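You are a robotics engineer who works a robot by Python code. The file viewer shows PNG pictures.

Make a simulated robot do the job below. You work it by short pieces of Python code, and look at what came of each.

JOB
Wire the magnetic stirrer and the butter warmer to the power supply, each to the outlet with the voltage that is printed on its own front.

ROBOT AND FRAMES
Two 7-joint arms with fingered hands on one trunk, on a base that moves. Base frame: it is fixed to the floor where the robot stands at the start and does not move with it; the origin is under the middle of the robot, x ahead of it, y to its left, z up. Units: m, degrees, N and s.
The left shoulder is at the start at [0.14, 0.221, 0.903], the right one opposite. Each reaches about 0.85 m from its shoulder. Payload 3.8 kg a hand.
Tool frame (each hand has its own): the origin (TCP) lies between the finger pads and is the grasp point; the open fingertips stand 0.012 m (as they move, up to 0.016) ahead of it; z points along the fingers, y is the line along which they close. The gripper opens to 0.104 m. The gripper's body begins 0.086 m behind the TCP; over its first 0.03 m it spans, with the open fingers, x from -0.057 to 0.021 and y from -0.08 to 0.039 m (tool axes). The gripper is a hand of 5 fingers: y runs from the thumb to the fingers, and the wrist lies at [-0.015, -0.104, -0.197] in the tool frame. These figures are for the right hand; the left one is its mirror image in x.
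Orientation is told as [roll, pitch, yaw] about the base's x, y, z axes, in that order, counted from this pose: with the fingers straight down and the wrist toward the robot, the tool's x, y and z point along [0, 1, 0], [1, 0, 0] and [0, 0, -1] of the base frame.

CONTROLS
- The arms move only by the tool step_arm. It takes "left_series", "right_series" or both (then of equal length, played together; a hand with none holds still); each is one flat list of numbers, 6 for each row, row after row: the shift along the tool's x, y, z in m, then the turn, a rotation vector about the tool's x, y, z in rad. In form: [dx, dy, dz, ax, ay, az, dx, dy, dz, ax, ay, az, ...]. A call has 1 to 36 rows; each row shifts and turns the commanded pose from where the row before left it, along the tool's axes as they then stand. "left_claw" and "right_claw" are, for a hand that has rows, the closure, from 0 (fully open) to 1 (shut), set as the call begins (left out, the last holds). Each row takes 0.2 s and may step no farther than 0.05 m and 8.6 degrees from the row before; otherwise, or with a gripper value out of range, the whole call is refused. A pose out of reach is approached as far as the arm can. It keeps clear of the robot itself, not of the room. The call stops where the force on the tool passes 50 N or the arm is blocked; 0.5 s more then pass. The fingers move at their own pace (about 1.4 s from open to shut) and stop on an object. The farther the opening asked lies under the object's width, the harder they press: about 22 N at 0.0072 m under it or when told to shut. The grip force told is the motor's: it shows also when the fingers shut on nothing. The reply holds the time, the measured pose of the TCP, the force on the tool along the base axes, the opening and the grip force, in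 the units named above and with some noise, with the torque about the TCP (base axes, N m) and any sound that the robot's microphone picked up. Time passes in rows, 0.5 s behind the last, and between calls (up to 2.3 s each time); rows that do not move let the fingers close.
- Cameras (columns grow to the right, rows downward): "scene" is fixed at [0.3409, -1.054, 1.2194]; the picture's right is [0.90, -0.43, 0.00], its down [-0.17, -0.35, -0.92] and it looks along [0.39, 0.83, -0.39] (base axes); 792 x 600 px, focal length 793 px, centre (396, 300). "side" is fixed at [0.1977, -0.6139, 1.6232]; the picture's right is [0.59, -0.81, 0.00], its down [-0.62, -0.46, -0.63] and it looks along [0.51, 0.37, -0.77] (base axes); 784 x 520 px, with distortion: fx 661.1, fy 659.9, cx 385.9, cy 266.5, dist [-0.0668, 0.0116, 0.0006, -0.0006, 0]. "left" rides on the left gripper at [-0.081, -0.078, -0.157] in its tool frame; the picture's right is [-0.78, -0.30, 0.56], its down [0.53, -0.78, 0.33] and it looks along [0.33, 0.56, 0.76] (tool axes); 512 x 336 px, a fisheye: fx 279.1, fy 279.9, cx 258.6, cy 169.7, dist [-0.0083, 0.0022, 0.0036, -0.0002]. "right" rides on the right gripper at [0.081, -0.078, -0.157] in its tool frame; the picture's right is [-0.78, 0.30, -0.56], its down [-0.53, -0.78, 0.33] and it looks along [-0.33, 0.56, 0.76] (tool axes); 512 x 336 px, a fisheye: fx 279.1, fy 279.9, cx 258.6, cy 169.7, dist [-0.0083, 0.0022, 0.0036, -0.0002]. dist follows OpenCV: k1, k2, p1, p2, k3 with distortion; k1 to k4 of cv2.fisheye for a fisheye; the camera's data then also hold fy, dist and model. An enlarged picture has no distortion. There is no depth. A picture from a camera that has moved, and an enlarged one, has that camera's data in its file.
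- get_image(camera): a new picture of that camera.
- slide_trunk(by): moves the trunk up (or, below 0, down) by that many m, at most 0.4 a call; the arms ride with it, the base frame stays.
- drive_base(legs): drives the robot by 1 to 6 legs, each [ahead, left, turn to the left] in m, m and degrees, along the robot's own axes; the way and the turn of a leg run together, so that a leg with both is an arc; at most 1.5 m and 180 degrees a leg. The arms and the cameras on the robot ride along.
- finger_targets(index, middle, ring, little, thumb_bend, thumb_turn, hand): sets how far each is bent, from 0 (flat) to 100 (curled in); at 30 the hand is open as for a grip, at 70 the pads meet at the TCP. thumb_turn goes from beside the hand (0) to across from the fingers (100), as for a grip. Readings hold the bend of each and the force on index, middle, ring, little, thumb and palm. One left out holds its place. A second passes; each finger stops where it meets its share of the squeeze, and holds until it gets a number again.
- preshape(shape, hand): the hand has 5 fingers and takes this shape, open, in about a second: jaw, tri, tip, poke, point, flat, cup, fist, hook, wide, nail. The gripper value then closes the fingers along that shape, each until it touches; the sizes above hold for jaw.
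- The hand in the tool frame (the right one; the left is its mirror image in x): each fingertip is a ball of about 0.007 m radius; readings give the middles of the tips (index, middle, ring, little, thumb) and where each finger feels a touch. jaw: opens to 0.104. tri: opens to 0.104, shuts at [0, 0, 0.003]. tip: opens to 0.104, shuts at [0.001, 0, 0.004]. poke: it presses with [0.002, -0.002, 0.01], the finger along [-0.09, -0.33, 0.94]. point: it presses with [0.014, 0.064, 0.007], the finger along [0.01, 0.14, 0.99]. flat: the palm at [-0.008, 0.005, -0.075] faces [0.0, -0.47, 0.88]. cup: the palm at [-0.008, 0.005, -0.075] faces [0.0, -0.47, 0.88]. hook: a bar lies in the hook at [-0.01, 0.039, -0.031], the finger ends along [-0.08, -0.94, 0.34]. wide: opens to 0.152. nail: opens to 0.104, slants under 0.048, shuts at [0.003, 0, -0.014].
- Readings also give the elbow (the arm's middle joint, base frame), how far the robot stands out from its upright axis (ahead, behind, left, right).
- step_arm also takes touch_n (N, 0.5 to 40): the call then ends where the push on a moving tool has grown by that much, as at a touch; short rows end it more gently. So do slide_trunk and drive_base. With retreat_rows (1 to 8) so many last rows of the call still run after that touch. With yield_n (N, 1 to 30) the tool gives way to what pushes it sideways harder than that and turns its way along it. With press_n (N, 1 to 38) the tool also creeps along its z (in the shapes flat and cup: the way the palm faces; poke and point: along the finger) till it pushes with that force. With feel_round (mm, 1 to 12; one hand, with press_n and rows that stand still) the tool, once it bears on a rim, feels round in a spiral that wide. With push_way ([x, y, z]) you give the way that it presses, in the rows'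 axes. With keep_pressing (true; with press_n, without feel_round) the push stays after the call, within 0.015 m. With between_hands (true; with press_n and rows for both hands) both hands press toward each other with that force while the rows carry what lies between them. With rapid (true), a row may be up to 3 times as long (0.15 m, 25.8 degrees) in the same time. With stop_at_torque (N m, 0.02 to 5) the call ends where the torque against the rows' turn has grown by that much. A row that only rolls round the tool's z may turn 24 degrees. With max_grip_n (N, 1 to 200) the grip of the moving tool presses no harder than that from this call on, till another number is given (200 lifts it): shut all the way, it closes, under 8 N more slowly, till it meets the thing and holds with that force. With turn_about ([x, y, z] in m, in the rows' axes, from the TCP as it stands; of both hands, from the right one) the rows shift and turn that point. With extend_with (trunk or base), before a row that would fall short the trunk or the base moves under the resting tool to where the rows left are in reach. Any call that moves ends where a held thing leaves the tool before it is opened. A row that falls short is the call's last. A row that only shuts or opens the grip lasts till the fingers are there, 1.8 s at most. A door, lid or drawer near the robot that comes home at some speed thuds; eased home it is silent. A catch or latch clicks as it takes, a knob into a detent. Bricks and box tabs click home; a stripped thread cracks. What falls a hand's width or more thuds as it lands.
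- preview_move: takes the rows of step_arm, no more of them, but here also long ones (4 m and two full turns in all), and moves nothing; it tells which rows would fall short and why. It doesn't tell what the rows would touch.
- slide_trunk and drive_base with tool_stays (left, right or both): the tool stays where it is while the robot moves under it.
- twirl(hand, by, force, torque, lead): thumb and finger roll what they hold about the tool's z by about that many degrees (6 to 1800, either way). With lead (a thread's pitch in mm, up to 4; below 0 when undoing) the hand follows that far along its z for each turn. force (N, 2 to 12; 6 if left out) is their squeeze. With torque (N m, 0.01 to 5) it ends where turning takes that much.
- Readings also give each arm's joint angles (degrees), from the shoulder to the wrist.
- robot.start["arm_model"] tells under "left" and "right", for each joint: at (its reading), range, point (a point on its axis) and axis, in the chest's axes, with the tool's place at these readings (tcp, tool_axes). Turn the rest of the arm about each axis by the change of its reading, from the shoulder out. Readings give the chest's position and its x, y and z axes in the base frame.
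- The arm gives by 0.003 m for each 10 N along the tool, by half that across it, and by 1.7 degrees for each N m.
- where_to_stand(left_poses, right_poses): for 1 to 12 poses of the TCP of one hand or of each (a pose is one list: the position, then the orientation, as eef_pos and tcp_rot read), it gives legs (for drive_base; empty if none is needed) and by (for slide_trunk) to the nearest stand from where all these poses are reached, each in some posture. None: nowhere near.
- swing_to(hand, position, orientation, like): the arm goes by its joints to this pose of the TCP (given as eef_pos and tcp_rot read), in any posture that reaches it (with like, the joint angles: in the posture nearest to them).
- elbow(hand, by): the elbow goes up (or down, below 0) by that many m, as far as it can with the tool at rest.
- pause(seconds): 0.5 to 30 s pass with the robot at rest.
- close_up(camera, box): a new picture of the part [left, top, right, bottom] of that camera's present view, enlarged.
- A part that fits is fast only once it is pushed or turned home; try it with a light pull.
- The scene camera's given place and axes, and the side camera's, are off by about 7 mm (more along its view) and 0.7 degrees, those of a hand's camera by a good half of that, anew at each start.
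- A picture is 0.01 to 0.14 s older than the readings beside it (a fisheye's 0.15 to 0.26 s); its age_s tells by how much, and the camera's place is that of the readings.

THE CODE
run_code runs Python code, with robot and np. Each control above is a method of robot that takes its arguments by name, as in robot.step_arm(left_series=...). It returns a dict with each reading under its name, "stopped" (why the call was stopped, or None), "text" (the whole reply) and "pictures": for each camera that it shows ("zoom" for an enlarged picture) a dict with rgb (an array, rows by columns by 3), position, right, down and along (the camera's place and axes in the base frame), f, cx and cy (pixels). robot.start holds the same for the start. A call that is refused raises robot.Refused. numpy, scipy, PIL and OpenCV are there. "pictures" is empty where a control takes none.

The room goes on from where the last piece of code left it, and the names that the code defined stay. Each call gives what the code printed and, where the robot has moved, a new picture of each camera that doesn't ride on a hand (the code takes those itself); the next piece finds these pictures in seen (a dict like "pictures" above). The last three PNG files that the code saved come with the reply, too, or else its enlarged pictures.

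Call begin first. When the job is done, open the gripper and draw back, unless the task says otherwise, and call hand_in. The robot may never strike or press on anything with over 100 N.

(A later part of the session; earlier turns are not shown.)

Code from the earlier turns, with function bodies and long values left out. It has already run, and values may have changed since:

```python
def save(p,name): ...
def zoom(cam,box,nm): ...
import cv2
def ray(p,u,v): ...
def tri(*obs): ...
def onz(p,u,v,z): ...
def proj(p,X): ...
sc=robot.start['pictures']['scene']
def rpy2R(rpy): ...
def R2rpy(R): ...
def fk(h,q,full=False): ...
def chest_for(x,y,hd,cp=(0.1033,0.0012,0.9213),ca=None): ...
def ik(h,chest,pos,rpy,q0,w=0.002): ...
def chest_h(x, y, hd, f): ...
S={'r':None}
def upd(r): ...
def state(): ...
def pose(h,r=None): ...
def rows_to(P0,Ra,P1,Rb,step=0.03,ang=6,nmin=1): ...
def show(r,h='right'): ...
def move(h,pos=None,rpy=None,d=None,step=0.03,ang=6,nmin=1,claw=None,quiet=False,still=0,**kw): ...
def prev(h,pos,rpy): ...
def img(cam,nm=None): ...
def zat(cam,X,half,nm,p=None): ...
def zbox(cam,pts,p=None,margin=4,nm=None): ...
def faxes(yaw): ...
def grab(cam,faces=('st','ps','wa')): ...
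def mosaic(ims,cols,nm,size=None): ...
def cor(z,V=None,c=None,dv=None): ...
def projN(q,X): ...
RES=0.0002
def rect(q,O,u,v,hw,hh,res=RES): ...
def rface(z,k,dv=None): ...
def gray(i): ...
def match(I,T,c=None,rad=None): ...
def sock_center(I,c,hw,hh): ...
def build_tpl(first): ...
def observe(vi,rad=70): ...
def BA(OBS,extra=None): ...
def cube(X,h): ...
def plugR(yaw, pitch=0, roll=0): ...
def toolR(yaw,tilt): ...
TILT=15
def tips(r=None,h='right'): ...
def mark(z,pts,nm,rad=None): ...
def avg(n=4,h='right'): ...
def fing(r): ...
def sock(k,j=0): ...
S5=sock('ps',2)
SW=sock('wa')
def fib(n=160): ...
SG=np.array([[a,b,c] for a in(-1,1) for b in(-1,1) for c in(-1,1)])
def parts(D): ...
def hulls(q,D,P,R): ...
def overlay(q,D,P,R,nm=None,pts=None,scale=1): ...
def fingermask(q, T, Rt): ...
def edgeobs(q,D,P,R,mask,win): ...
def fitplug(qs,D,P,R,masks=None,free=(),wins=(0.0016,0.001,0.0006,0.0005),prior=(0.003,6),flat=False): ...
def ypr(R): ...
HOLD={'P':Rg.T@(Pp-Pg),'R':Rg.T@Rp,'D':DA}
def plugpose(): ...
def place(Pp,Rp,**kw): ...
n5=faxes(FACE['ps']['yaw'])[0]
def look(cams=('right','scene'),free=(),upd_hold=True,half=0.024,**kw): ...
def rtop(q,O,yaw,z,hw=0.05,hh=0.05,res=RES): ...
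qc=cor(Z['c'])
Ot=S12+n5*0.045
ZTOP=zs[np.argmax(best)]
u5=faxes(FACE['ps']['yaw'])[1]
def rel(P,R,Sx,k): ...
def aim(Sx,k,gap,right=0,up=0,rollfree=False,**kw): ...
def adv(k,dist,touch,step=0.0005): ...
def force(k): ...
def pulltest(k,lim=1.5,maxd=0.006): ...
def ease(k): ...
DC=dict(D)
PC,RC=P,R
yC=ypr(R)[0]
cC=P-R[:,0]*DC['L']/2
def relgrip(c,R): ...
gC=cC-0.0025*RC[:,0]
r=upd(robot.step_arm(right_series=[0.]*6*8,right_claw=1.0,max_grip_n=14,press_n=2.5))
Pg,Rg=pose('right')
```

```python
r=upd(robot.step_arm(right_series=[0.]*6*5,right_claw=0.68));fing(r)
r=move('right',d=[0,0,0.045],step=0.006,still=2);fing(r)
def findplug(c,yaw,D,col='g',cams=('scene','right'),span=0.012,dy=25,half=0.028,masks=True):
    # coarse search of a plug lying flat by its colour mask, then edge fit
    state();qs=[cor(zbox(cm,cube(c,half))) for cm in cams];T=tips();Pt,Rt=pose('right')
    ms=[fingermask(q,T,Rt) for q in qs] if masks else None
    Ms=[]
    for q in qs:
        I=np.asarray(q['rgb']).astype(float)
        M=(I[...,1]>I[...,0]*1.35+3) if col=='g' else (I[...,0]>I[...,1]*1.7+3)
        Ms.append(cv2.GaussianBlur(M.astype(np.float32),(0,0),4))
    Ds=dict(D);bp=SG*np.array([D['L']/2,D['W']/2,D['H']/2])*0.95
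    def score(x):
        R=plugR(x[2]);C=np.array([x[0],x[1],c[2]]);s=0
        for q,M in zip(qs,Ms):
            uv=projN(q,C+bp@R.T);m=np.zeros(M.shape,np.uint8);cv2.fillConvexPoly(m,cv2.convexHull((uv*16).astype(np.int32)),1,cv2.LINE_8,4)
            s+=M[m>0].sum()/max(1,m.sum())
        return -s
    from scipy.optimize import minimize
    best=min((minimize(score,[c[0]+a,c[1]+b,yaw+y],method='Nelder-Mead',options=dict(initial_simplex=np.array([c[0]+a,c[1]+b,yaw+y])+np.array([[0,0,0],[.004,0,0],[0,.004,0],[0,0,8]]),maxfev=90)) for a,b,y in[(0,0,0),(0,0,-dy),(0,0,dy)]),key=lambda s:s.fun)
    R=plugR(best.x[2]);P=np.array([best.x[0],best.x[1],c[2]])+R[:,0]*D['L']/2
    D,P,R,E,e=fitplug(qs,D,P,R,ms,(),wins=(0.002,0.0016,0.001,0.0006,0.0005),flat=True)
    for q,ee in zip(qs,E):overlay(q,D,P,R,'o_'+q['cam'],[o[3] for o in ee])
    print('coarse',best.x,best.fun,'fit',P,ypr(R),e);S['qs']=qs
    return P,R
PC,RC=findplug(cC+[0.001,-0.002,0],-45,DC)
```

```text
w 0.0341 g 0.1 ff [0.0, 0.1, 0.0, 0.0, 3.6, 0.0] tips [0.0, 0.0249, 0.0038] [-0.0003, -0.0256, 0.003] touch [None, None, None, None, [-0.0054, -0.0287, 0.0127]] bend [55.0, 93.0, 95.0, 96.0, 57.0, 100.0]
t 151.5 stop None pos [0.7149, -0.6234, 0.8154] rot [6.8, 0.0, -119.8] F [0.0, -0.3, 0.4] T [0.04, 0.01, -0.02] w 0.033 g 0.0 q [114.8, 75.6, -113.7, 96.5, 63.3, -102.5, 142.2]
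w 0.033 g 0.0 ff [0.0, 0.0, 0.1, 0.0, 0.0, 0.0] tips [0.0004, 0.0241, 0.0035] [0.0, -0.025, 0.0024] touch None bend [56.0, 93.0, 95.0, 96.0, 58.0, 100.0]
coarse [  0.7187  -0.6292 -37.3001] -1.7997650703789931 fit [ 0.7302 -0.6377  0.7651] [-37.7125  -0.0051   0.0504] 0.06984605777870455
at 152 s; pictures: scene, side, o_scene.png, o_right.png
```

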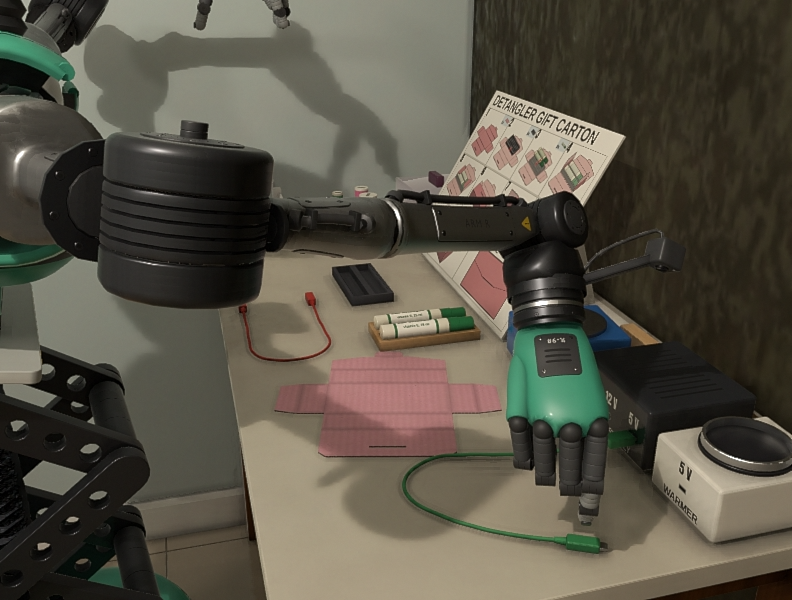

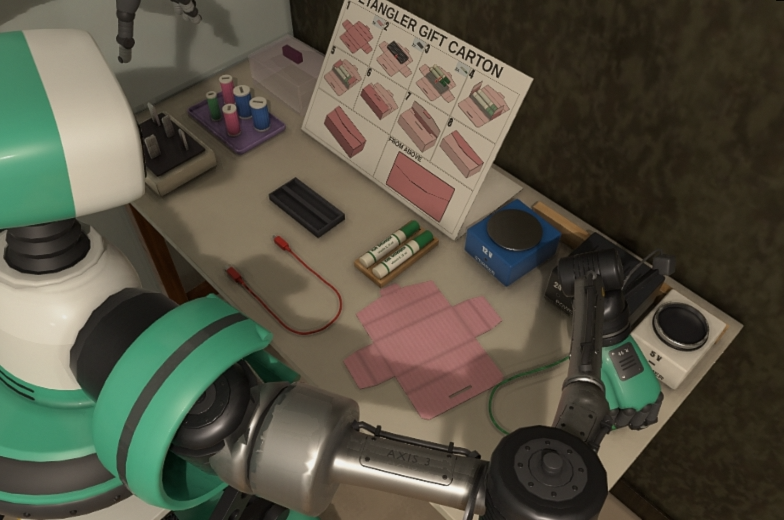

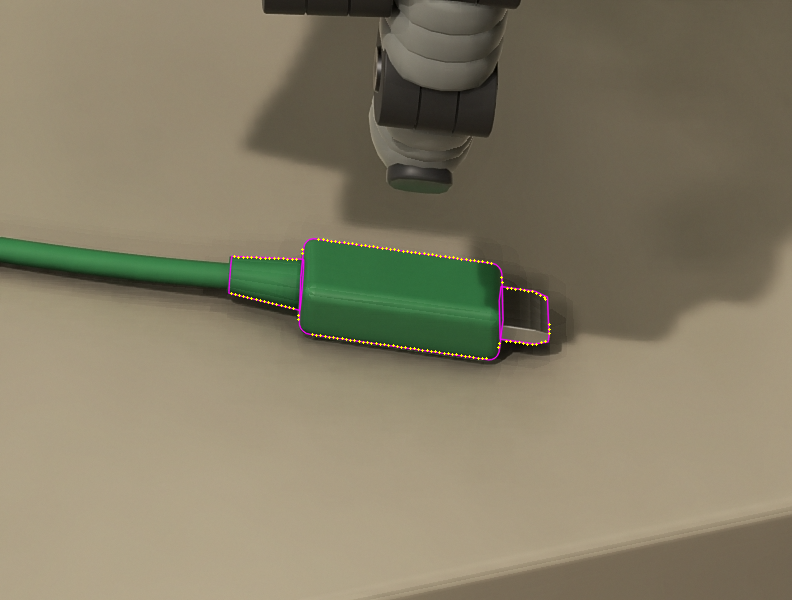

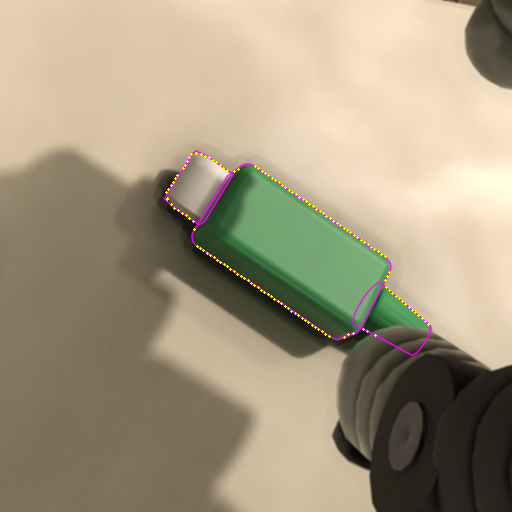

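```python
def approach(P,R,D,tilt,back=0.002,claw=0.72,touch=2):
    c=P-R[:,0]*D['L']/2;y=ypr(R)[0];Rt=toolR(y,tilt)
    g=c-R[:,0]*back;g[2]=0.7698;tcp=g-Rt@np.array([0.0003,-0.0008,0.0035])
    r=move('right',tcp+[0,0,0.022],Rt,step=0.008,ang=3,claw=claw,still=4)
    r=move('right',tcp+[0,0,0.008],Rt,step=0.005,still=2,quiet=True);relgrip(c,R)
    e=g-tips()[[0,4]].mean(0);e[2]=0
    r=move('right',d=e+[0,0,-0.002],step=0.001,still=1,quiet=True);relgrip(c,R)
    r=move('right',d=[0,0,-0.012],step=0.0004,touch_n=touch);fing(r);relgrip(c,R)
    return c
cC=approach(PC,RC,DC,7)
r=upd(robot.step_arm(right_series=[0.]*6*10,right_claw=1.0,max_grip_n=7));show(r);fing(r);relgrip(cC,RC)
r=upd(robot.pause(seconds=1));fing(r)
Pg,Rg=pose('right');HOLD.update(D=DC,P=Rg.T@(PC-Pg),R=Rg.T@RC)
P,R=look()
```

```text
t 153.5 stop None pos [0.7176, -0.6294, 0.7964] rot [7.1, -0.1, -127.5] F [-0.4, -0.8, -0.4] T [0.0, 0.01, 0.0] w 0.028 g 0.1 q [111.4, 72.1, -113.6, 90.8, 66.7, -102.0, 148.5]
tips rel plug centre (fwd,right,down) mm [[-2.8, 21.8, -12.3], [-2.6, -21.1, -11.6]]
tips rel plug centre (fwd,right,down) mm [[-1.2, 22.0, -9.6], [-1.1, -20.9, -8.9]]
t 160.3 stop stopped in row 20 (right hand): the force on the tool changed by as much as was asked; the commanded pose now lies on the row's line, as far along as the tool got pos [0.7187, -0.6289, 0.7726] rot [7.0, -0.1, -128.0] F [-0.6, 0.9, 1.7] T [0.01, 0.02, 0.01] w 0.0288 g 0.0 q [108.2, 70.6, -113.7, 88.8, 66.9, -99.2, 150.1]
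w 0.0288 g 0.0 ff [0.1, 0.0, 0.0, 0.0, 0.9, 0.1] tips [-0.0004, 0.0211, 0.0034] [-0.0005, -0.0218, 0.0039] touch [None, None, None, None, [-0.0061, -0.024, 0.0116]] bend [59.0, 93.0, 95.0, 96.0, 59.0, 100.0]
tips rel plug centre (fwd,right,down) mm [[-0.7, 21.2, -4.1], [-0.5, -21.7, -3.5]]
t 163.0 stop None pos [0.7183, -0.6293, 0.7723] rot [7.0, -0.2, -128.0] F [-0.9, -0.4, 0.1] T [0.02, 0.0, -0.01] w 0.0086 g 7.3 q [108.2, 70.7, -113.7, 89.0, 66.8, -99.3, 150.2]
w 0.0086 g 7.3 ff [6.8, 0.0, 0.0, 0.0, 6.7, 0.0] tips [0.0013, 0.0107, 0.0039] [-0.0004, -0.0116, 0.0028] touch [[0.0019, 0.007, 0.004], None, None, None, [0.0012, -0.0064, 0.0028]] bend [66.0, 100.0, 100.0, 100.0, 67.0, 100.0]
tips rel plug centre (fwd,right,down) mm [[1.0, 11.4, -3.5], [-0.7, -10.9, -4.3]]
w 0.0086 g 7.2 ff [6.8, 0.0, 0.0, 0.1, 6.6, 0.0] tips [0.0013, 0.0107, 0.0039] [-0.0004, -0.0116, 0.0028] touch [[0.0011, 0.0067, 0.0039], None, None, None, [0.0007, -0.0054, 0.0032]] bend [66.0, 100.0, 100.0, 100.0, 67.0, 100.0]
plug front [ 0.73   -0.6383  0.7645] ypr [-36.1  -1.2   1.1] err 0.07 n [24, 75] inhand [13.6 -0.2  9.5]
at 165 s; pictures: scene, side, o_right.png, o_scene.png
```

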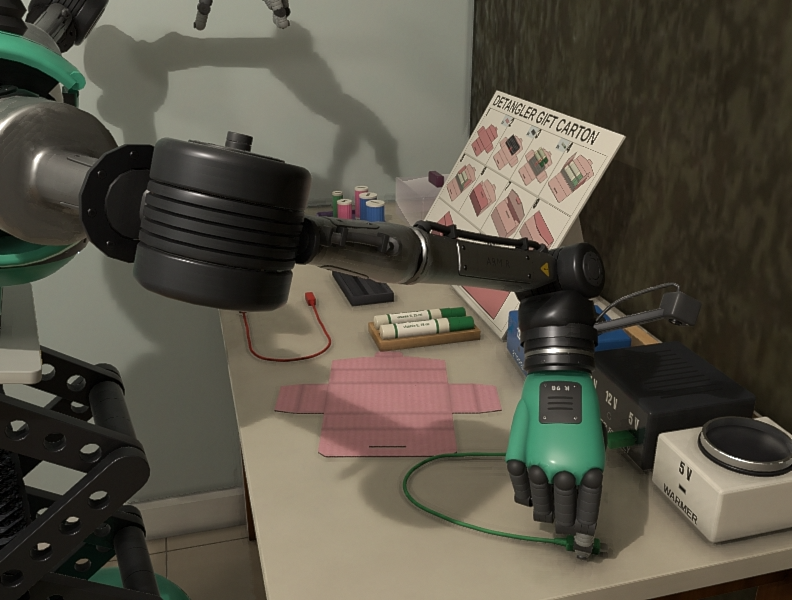

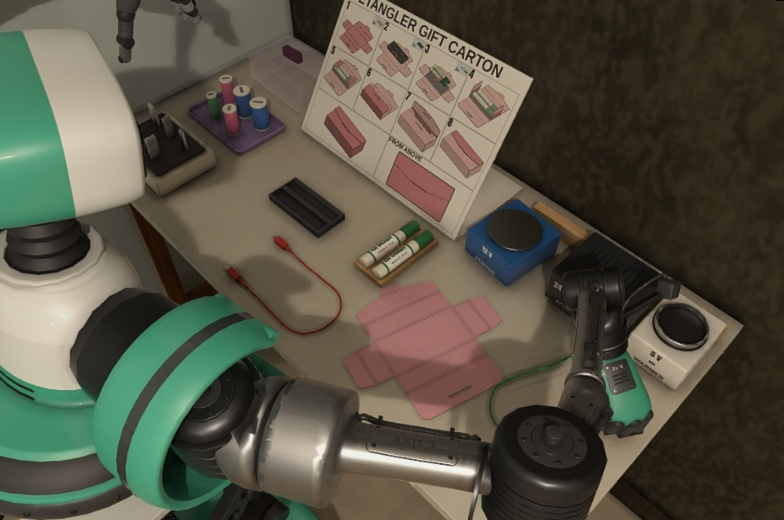

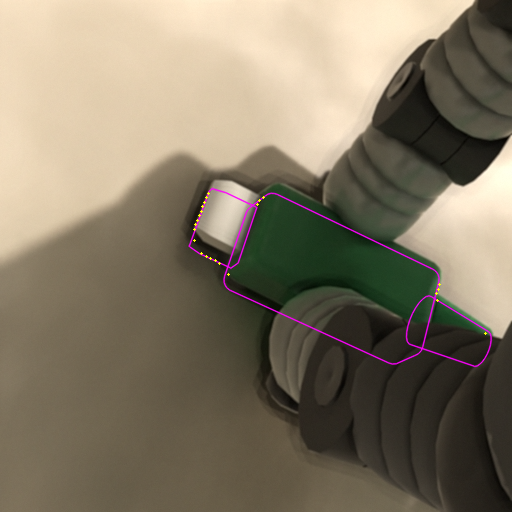

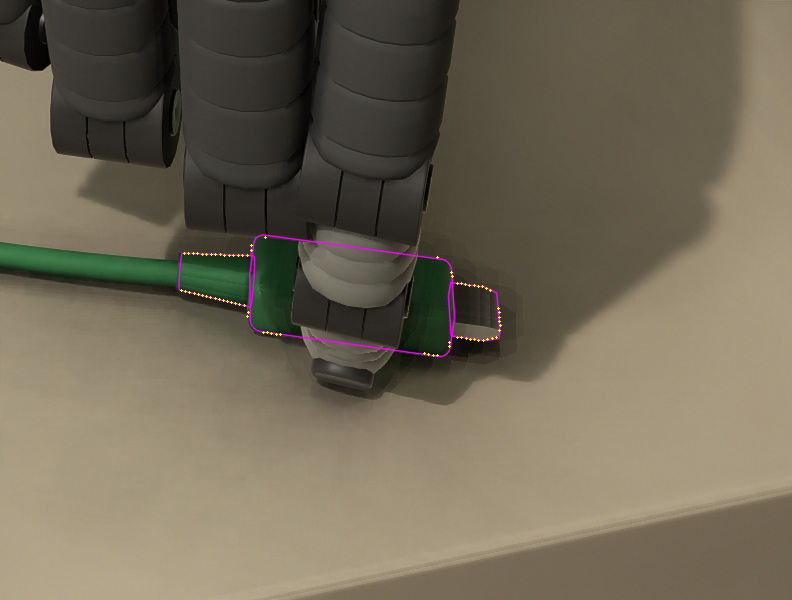

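```python
r=move('right',d=[0,0,0.012],step=0.002,still=2);fing(r)
r=upd(robot.step_arm(right_series=[0.]*6*5,right_claw=1.0,max_grip_n=10));fing(r)
P,R=look(wins=(0.0025,0.002,0.0016,0.001,0.0006,0.0005))
```

```text
t 166.4 stop None pos [0.718, -0.6286, 0.7842] rot [7.0, -0.2, -128.1] F [0.3, -0.7, 0.9] T [0.01, -0.01, 0.03] w 0.0086 g 7.1 q [109.2, 71.4, -112.8, 89.7, 66.7, -101.0, 149.4]
w 0.0086 g 7.1 ff [6.6, 0.0, 0.0, 0.0, 6.7, 0.0] tips [0.0013, 0.0107, 0.0039] [-0.0004, -0.0116, 0.0028] touch [[0.0004, 0.0069, 0.0041], None, None, None, [-0.0007, -0.0047, 0.003]] bend [66.0, 100.0, 100.0, 100.0, 67.0, 100.0]
w 0.0072 g 10.1 ff [9.1, 0.0, 0.0, 0.1, 9.0, 0.0] tips [0.0013, 0.0107, 0.0039] [-0.0004, -0.0116, 0.0028] touch [[0.001, 0.0069, 0.0036], None, None, None, [-0.0001, -0.0055, 0.0025]] bend [66.0, 100.0, 100.0, 100.0, 68.0, 100.0]
plug front [ 0.7294 -0.6384  0.777 ] ypr [-37.9   0.1   1.7] err 0.063 n [73, 74] inhand [14.1  0.9  8.8]
at 168 s; pictures: scene, side, o_right.png, o_scene.png
```

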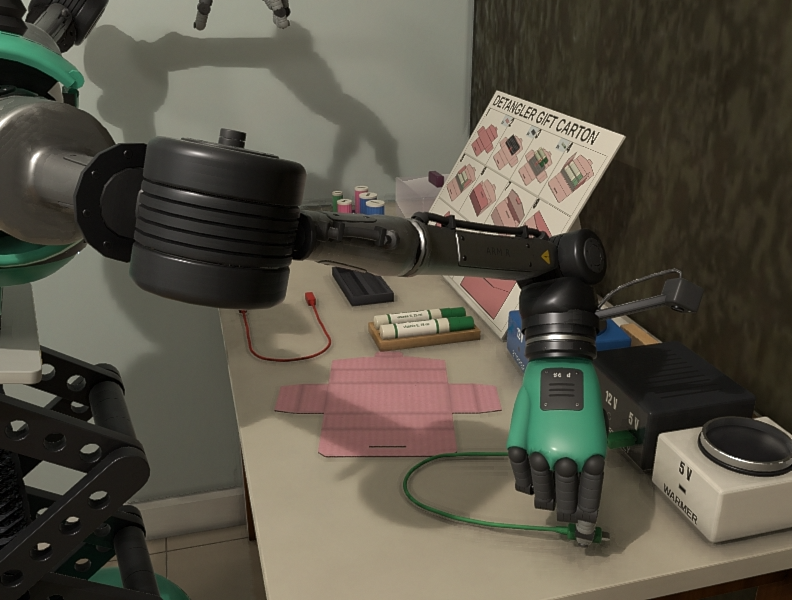

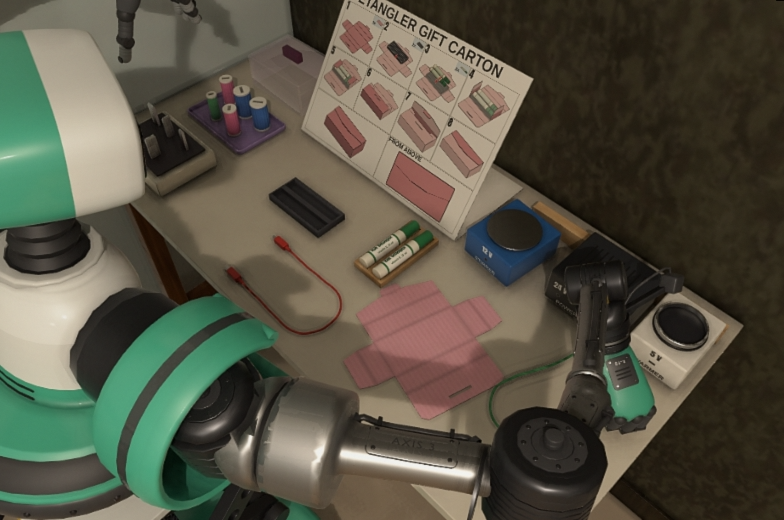

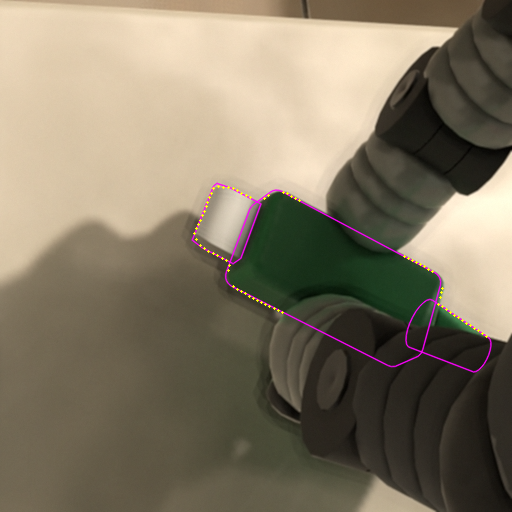

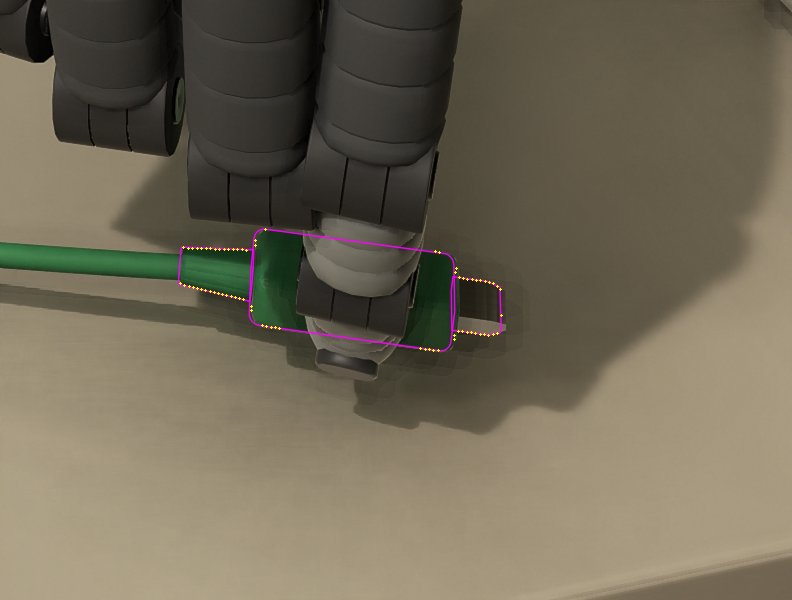

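```python
VENT=gray(rtop(qc,Ot,-10,ZTOP,0.07,0.06))
def hp(G): return G-cv2.GaussianBlur(G,(0,0),14)
def regvent(side=1,nm=None):
    # offset of the hand camera's world, from the ends of the vent slots; returns shift to add to the camera position
    p=img('right');out=[]
    cs=[(side*0.030,0.001),(side*0.030,0.068),(0.0,0.001)]
    z=zbox('right',[Ot+u5*a+n5*b+[0,0,ZTOP-Ot[2]] for a in(side*0.052,-side*0.02) for b in(-0.012,0.08)],p)
    if z is None: return None
    q=cor(z)
    for a,b in cs:
        O=Ot+u5*a+n5*b
        T=hp(gray(rtop(qc,O,-10,ZTOP,0.02,0.009)));I=rtop(q,O,-10,ZTOP,0.0235,0.0125)
        if (I.sum(2)==0).mean()>0.02: continue
        c,s=match(hp(gray(I)),T);d=(c-(np.array(I.shape[:2][::-1])-1)/2)*RES
        out.append((round(d[0]*1e3,2),round(-d[1]*1e3,2),round(s,2)))
    print('vent offsets (right,in,score)',out)
    g=[o for o in out if o[2]>0.6]
    if not g:return None
    m=np.mean(g,0);return -(u5*m[0]+n5*m[1])*1e-3
def look(cams=('right','scene'),free=(),upd_hold=True,half=0.024,dv=None,**kw):
    state();P,R=plugpose();c=P-R[:,0]*0.008
    qs=[cor(zbox(cm,cube(c,half)),dv=np.r_[dv,0,0,0] if(cm=='right' and dv is not None) else None) for cm in cams];T=tips();Pt,Rt=pose('right')
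    ms=[fingermask(q,T,Rt) for q in qs]
    D,P,R,E,e=fitplug(qs,HOLD['D'],P,R,ms,free,**kw)
    if upd_hold:HOLD.update(P=Rt.T@(P-Pt),R=Rt.T@R,D=D)
    for q,ee in zip(qs,E):overlay(q,D,P,R,'o_'+q['cam'],[o[3] for o in ee])
    print('plug front',P,'ypr',ypr(R).round(1),'err',round(e,3),'n',[len(x) for x in E],'inhand',(Rt.T@(P-Pt)*1000).round(1))
    if free:print({k:round(D[k]*1000,2) for k in free})
    S['qs']=qs
    return P,R
move('right',d=[0,0,0.011],step=0.004,quiet=True)
r=aim(SW,'wa',0.018,step=0.006,ang=2,still=3);fing(r)
dv=regvent();print(dv)
P,R=look(dv=dv,wins=(0.0025,0.002,0.0016,0.001,0.0006,0.0005));rel(P,R,SW,'wa');img('right','r');
```

```text
t 169.1 stop stopped in row 3 (right hand): the held thing left the tool; the commanded pose is now the measured one pos [0.7179, -0.6294, 0.7903] rot [7.0, -0.2, -128.0] F [0.1, 0.5, 0.4] T [0.01, -0.01, -0.02] w 0.0 g 5.7 q [109.5, 71.7, -112.2, 90.1, 66.6, -101.9, 149.1]
t 172.6 stop None pos [0.7874, -0.6202, 0.7948] rot [6.8, -1.6, -100.3] F [-0.3, -0.3, 0.4] T [0.02, 0.01, -0.02] w 0.0 g 10.0 q [108.9, 67.7, -111.4, 87.6, 56.8, -90.0, 126.8]
w 0.0 g 10.0 ff [0.1, 0.1, 0.1, 0.0, 0.1, 0.0] tips [0.0045, 0.0039, 0.0038] [0.0005, -0.0038, 0.0025] touch None bend [70.0, 100.0, 100.0, 100.0, 70.0, 100.0]
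None
plug front [ 0.802  -0.6236  0.7875] ypr [-5.5 -1.6  0.4] err 0.028 n [4, 0] inhand [14.   0.5  9. ]
tip: in -18.33 right -2.31 up -0.81 mm; dyaw 4.5 pitch -1.6 roll 0.4
at 173 s; pictures: scene, side, o_right.png, o_scene.png, r.png
```

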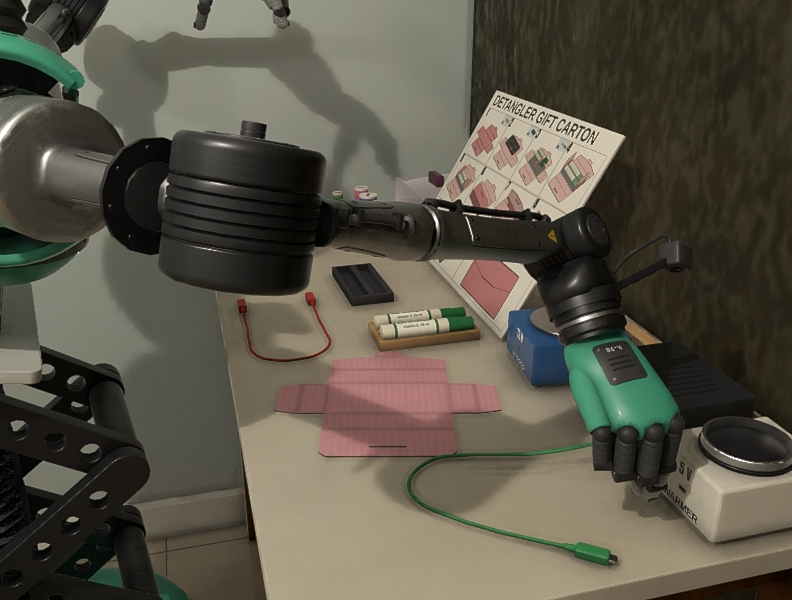

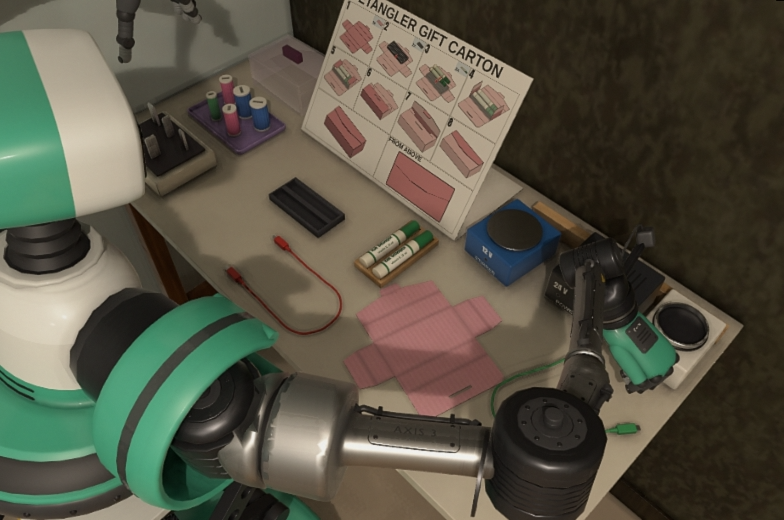

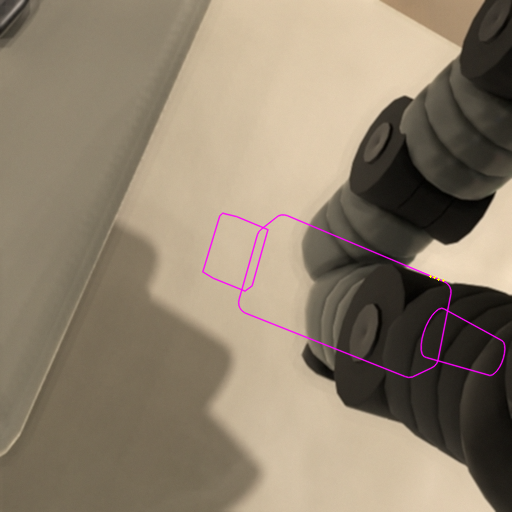

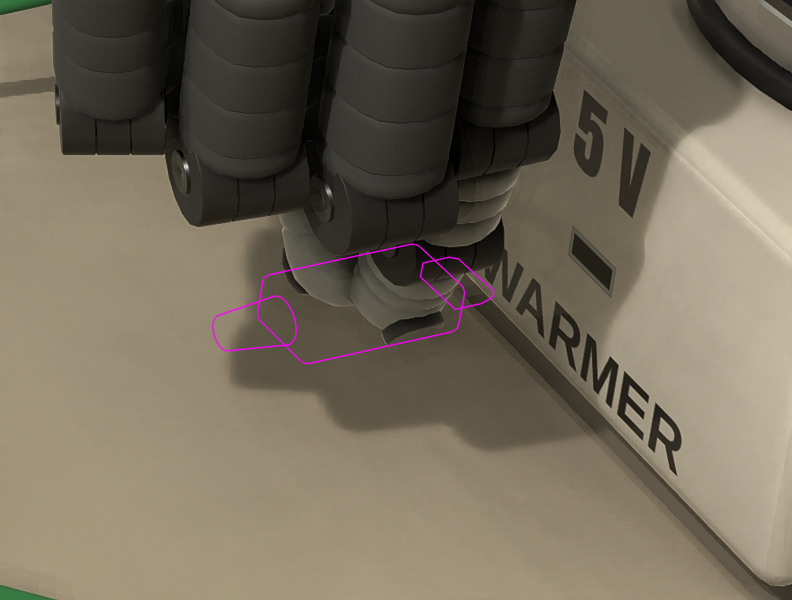

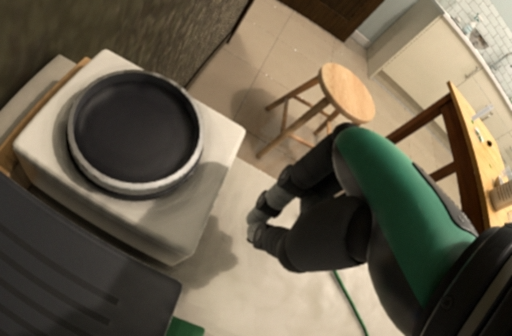

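```python
_move=move
def move(*a,**k):
    r=_move(*a,**k)
    if r['stopped'] and ('left the tool' in r['stopped'] or 'touch_n' not in k): raise RuntimeError(r['stopped'])
    return r
move('right',d=-n5*0.03+[0,0,0.03],step=0.01,claw=0.7)
X0=onz(cor(sc),594,553,0.766);print(X0)
prev('right',X0+[0,0,0.07],R2rpy(toolR(-50,5)))
move('right',X0+[0,0,0.07],toolR(-45,5),still=2)
X0[2]=0.765
PC,RC=findplug(X0,-50,DC)
zbox('scene',cube(S5-n5*0.012,0.022),nm='A_in');
```

```text
t 174.6 stop None pos [0.7577, -0.6156, 0.8257] rot [6.8, -1.6, -100.3] F [-0.3, -0.2, -0.3] T [-0.01, -0.01, -0.02] w 0.0312 g 0.0 q [112.1, 74.4, -109.6, 97.0, 55.6, -95.7, 126.5]
[ 0.7195 -0.6437  0.766 ]
every row is in reach
right fingertips at the last pose, as now bent (base frame): [[0.702, -0.659, 0.832], [0.715, -0.632, 0.883], [0.706, -0.616, 0.888], [0.699, -0.607, 0.894], [0.737, -0.629, 0.833]]
t 176.3 stop None pos [0.7191, -0.6424, 0.835] rot [5.3, 0.1, -134.6] F [-0.6, 0.2, 0.2] T [-0.01, -0.01, -0.01] w 0.0312 g 0.1 q [112.3, 70.9, -108.2, 84.3, 69.8, -109.2, 146.9]
coarse [  0.7182  -0.6433 -46.8706] -1.78191448868912 fit [ 0.7282 -0.654   0.7653] [-48.7712   0.0079   0.6019] 0.054838425684530914
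at 177 s; pictures: scene, side, o_scene.png, o_right.png, A_in.png
```

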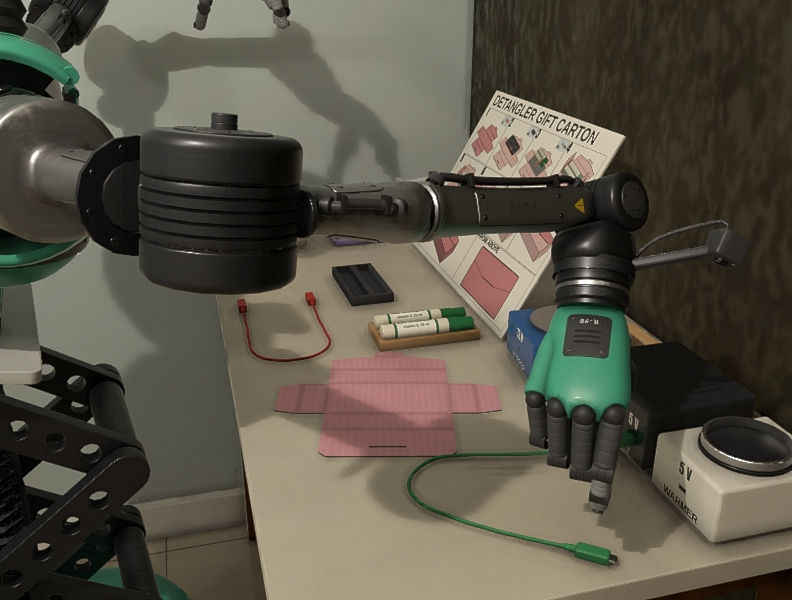

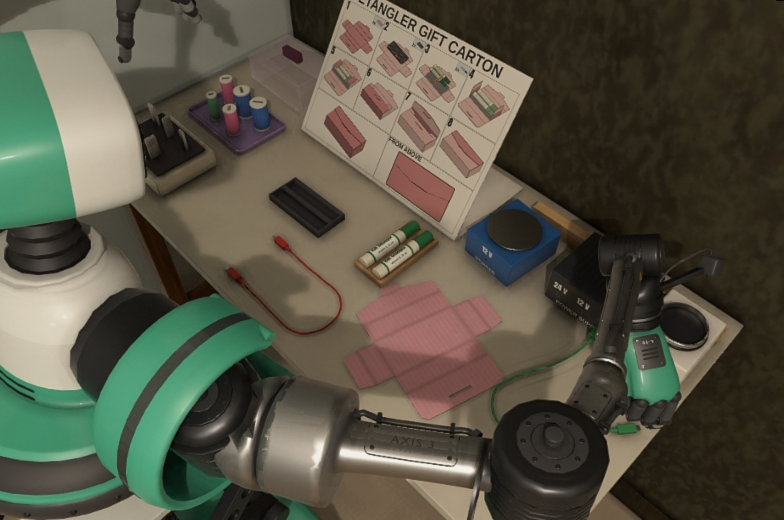

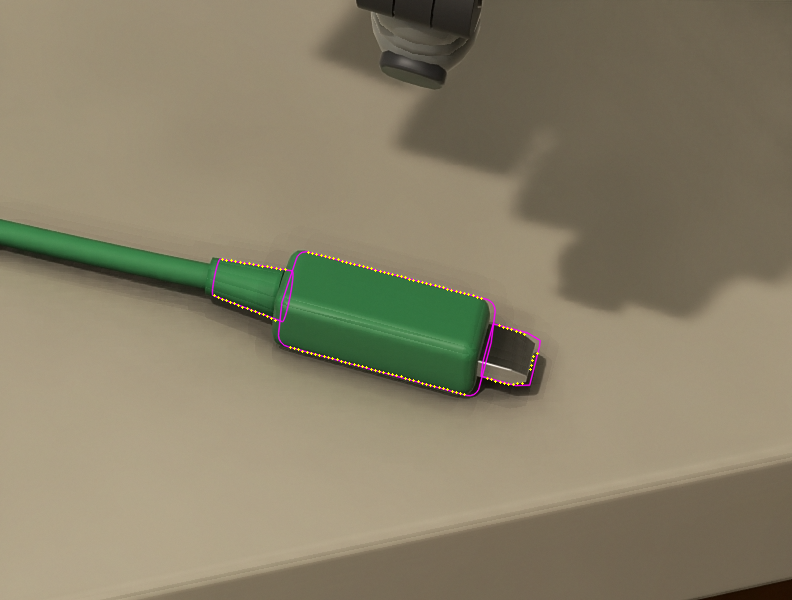

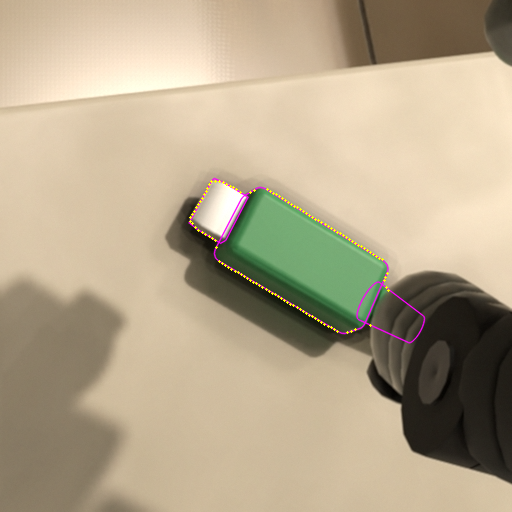

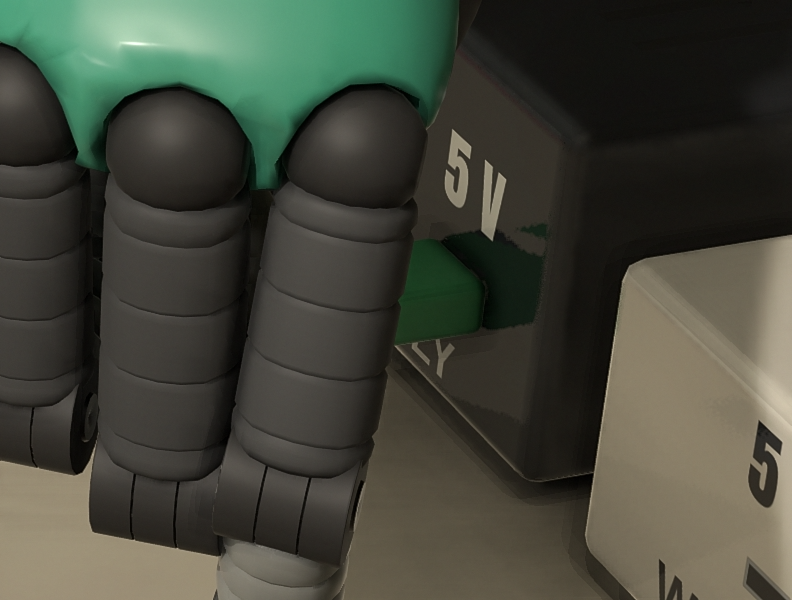

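```python
r=upd(robot.preshape(shape='nail',hand='right'))
r=upd(robot.step_arm(right_series=[0.]*6*7,right_claw=0.77,max_grip_n=5));fing(r)
cC=PC-RC[:,0]*(DC['L']/2+0.0005);yC=ypr(RC)[0];Rt=toolR(yC,4)
g=cC-RC[:,0]*0.003;g[2]=0.769;tm=np.array(r['right_fingertips'])[[0,4]].mean(0);tcp=g-Rt@tm
r=move('right',tcp+[0,0,0.025],Rt,step=0.008,ang=3,still=2)
r=move('right',tcp+[0,0,0.011],Rt,step=0.005,still=2,quiet=True);relgrip(cC,RC)
e=g-tips()[[0,4]].mean(0);e[2]=0
r=move('right',d=e+[0,0,-0.003],step=0.001,still=1,quiet=True);relgrip(cC,RC)
r=move('right',d=[0,0,-0.014],step=0.0004,touch_n=2.5);fing(r);relgrip(cC,RC)
zbox('right',cube(cC,0.025),nm='C_r');zbox('scene',cube(cC,0.02),nm='C_sc');
```

```text
w 0.0248 g 0.0 ff [0.0, 0.0, 0.1, 0.0, 0.0, 0.1] tips [0.0023, 0.0187, -0.0138] [0.002, -0.0202, -0.0142] touch None bend [71.0, 93.0, 95.0, 96.0, 50.0, 100.0]
t 182.6 stop None pos [0.7154, -0.6411, 0.7802] rot [4.2, -0.1, -139.2] F [-0.1, 0.0, 0.3] T [0.0, 0.0, 0.01] w 0.0248 g 0.1 q [105.5, 67.4, -109.9, 79.0, 73.1, -103.7, 152.1]
tips rel plug centre (fwd,right,down) mm [[-2.7, 20.4, -16.0], [-3.0, -18.5, -15.8]]
tips rel plug centre (fwd,right,down) mm [[-3.8, 18.3, -12.6], [-4.1, -20.6, -12.4]]
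t 191.4 stop stopped in row 30 (right hand): the force on the tool changed by as much as was asked; the commanded pose now lies on the row's line, as far along as the tool got pos [0.7169, -0.641, 0.7528] rot [3.7, -0.3, -138.8] F [-0.4, -0.6, 1.3] T [-0.01, -0.01, 0.01] w 0.0249 g 0.1 q [101.8, 65.5, -110.1, 76.4, 73.3, -100.4, 152.2]
w 0.0249 g 0.1 ff [0.8, 0.0, 0.0, 0.1, 0.7, 0.0] tips [0.0035, 0.0192, -0.0138] [0.002, -0.0202, -0.0142] touch [[0.0059, 0.016, -0.007], None, None, None, [-0.0018, -0.0228, -0.0077]] bend [71.0, 93.0, 95.0, 96.0, 50.0, 100.0]
tips rel plug centre (fwd,right,down) mm [[-0.3, 19.1, -1.8], [-1.8, -20.3, -1.5]]
at 191 s; pictures: scene, side, C_r.png, C_sc.png
```

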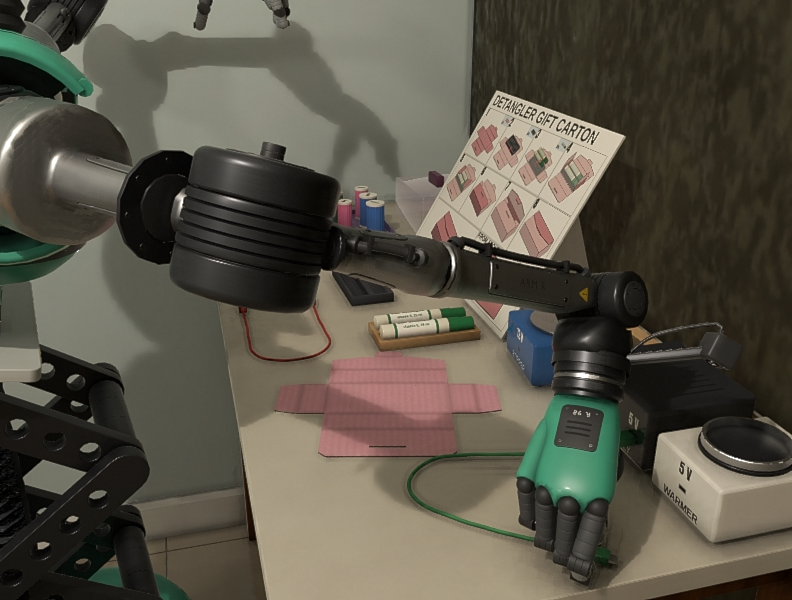

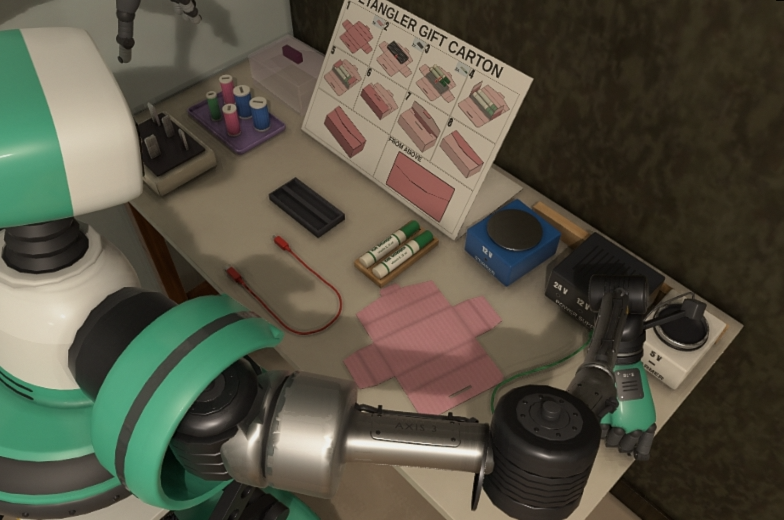

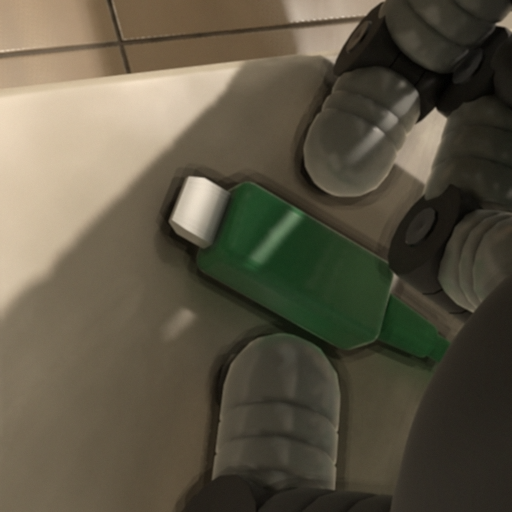

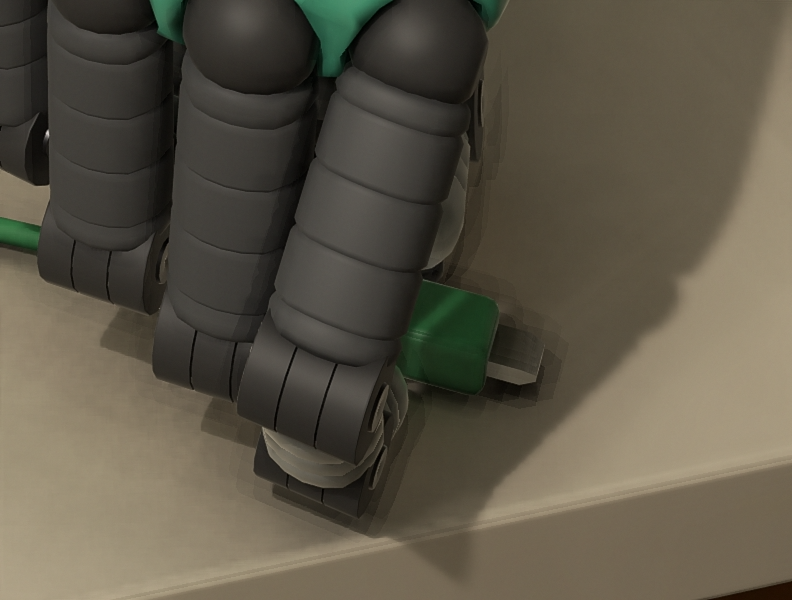

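```python
move('right',d=[0,0,0.003],step=0.001,quiet=True)
move('right',d=-RC[:,0]*0.003+RC[:,1]*0.0005,step=0.001,still=1,quiet=True)
r=move('right',d=[0,0,-0.008],step=0.0004,touch_n=2.5);fing(r);relgrip(cC,RC)
r=upd(robot.step_arm(right_series=[0.]*6*10,right_claw=1.0,max_grip_n=5,press_n=2));show(r);fing(r);relgrip(cC,RC)
Pg,Rg=pose('right');HOLD.update(D=DC,P=Rg.T@(PC-RC[:,0]*0.0005-Pg),R=Rg.T@RC)
zbox('right',cube(cC,0.04),nm='C_r');zbox('scene',cube(cC+[0,0,0.01],0.03),nm='C_sc');
```

```text
t 195.9 stop stopped in row 9 (right hand): the force on the tool changed by as much as was asked; the commanded pose now lies on the row's line, as far along as the tool got pos [0.7143, -0.6372, 0.7523] rot [3.7, -0.3, -138.8] F [0.2, -0.6, 2.3] T [0.02, -0.03, -0.04] w 0.0244 g 0.0 q [101.7, 65.9, -109.8, 77.3, 73.2, -100.7, 152.7]
w 0.0244 g 0.0 ff [0.1, 0.0, 0.0, 0.0, 1.9, 0.0] tips [0.0021, 0.019, -0.0135] [0.0022, -0.0202, -0.0153] touch [None, None, None, None, [-0.0013, -0.0214, -0.0075]] bend [71.0, 93.0, 95.0, 96.0, 50.0, 100.0]
tips rel plug centre (fwd,right,down) mm [[-6.2, 18.3, -0.9], [-6.2, -20.9, -2.1]]
t 198.1 stop None pos [0.7136, -0.6381, 0.7533] rot [3.8, -0.4, -138.7] F [0.9, -0.6, 1.6] T [-0.04, -0.02, -0.01] w 0.0086 g 4.8 q [101.6, 66.0, -109.7, 77.3, 73.1, -100.7, 152.6]
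w 0.0086 g 4.8 ff [7.3, 0.1, 0.0, 0.1, 5.4, 0.1] tips [0.0027, 0.011, -0.0133] [0.003, -0.0142, -0.0147] touch [[0.0016, 0.0065, -0.0102], None, None, None, [0.0026, -0.008, -0.0136]] bend [74.0, 99.0, 100.0, 100.0, 50.0, 100.0]
tips rel plug centre (fwd,right,down) mm [[-5.4, 11.4, -1.6], [-5.2, -13.8, -2.6]]
at 198 s; pictures: scene, side, C_r.png, C_sc.png
```

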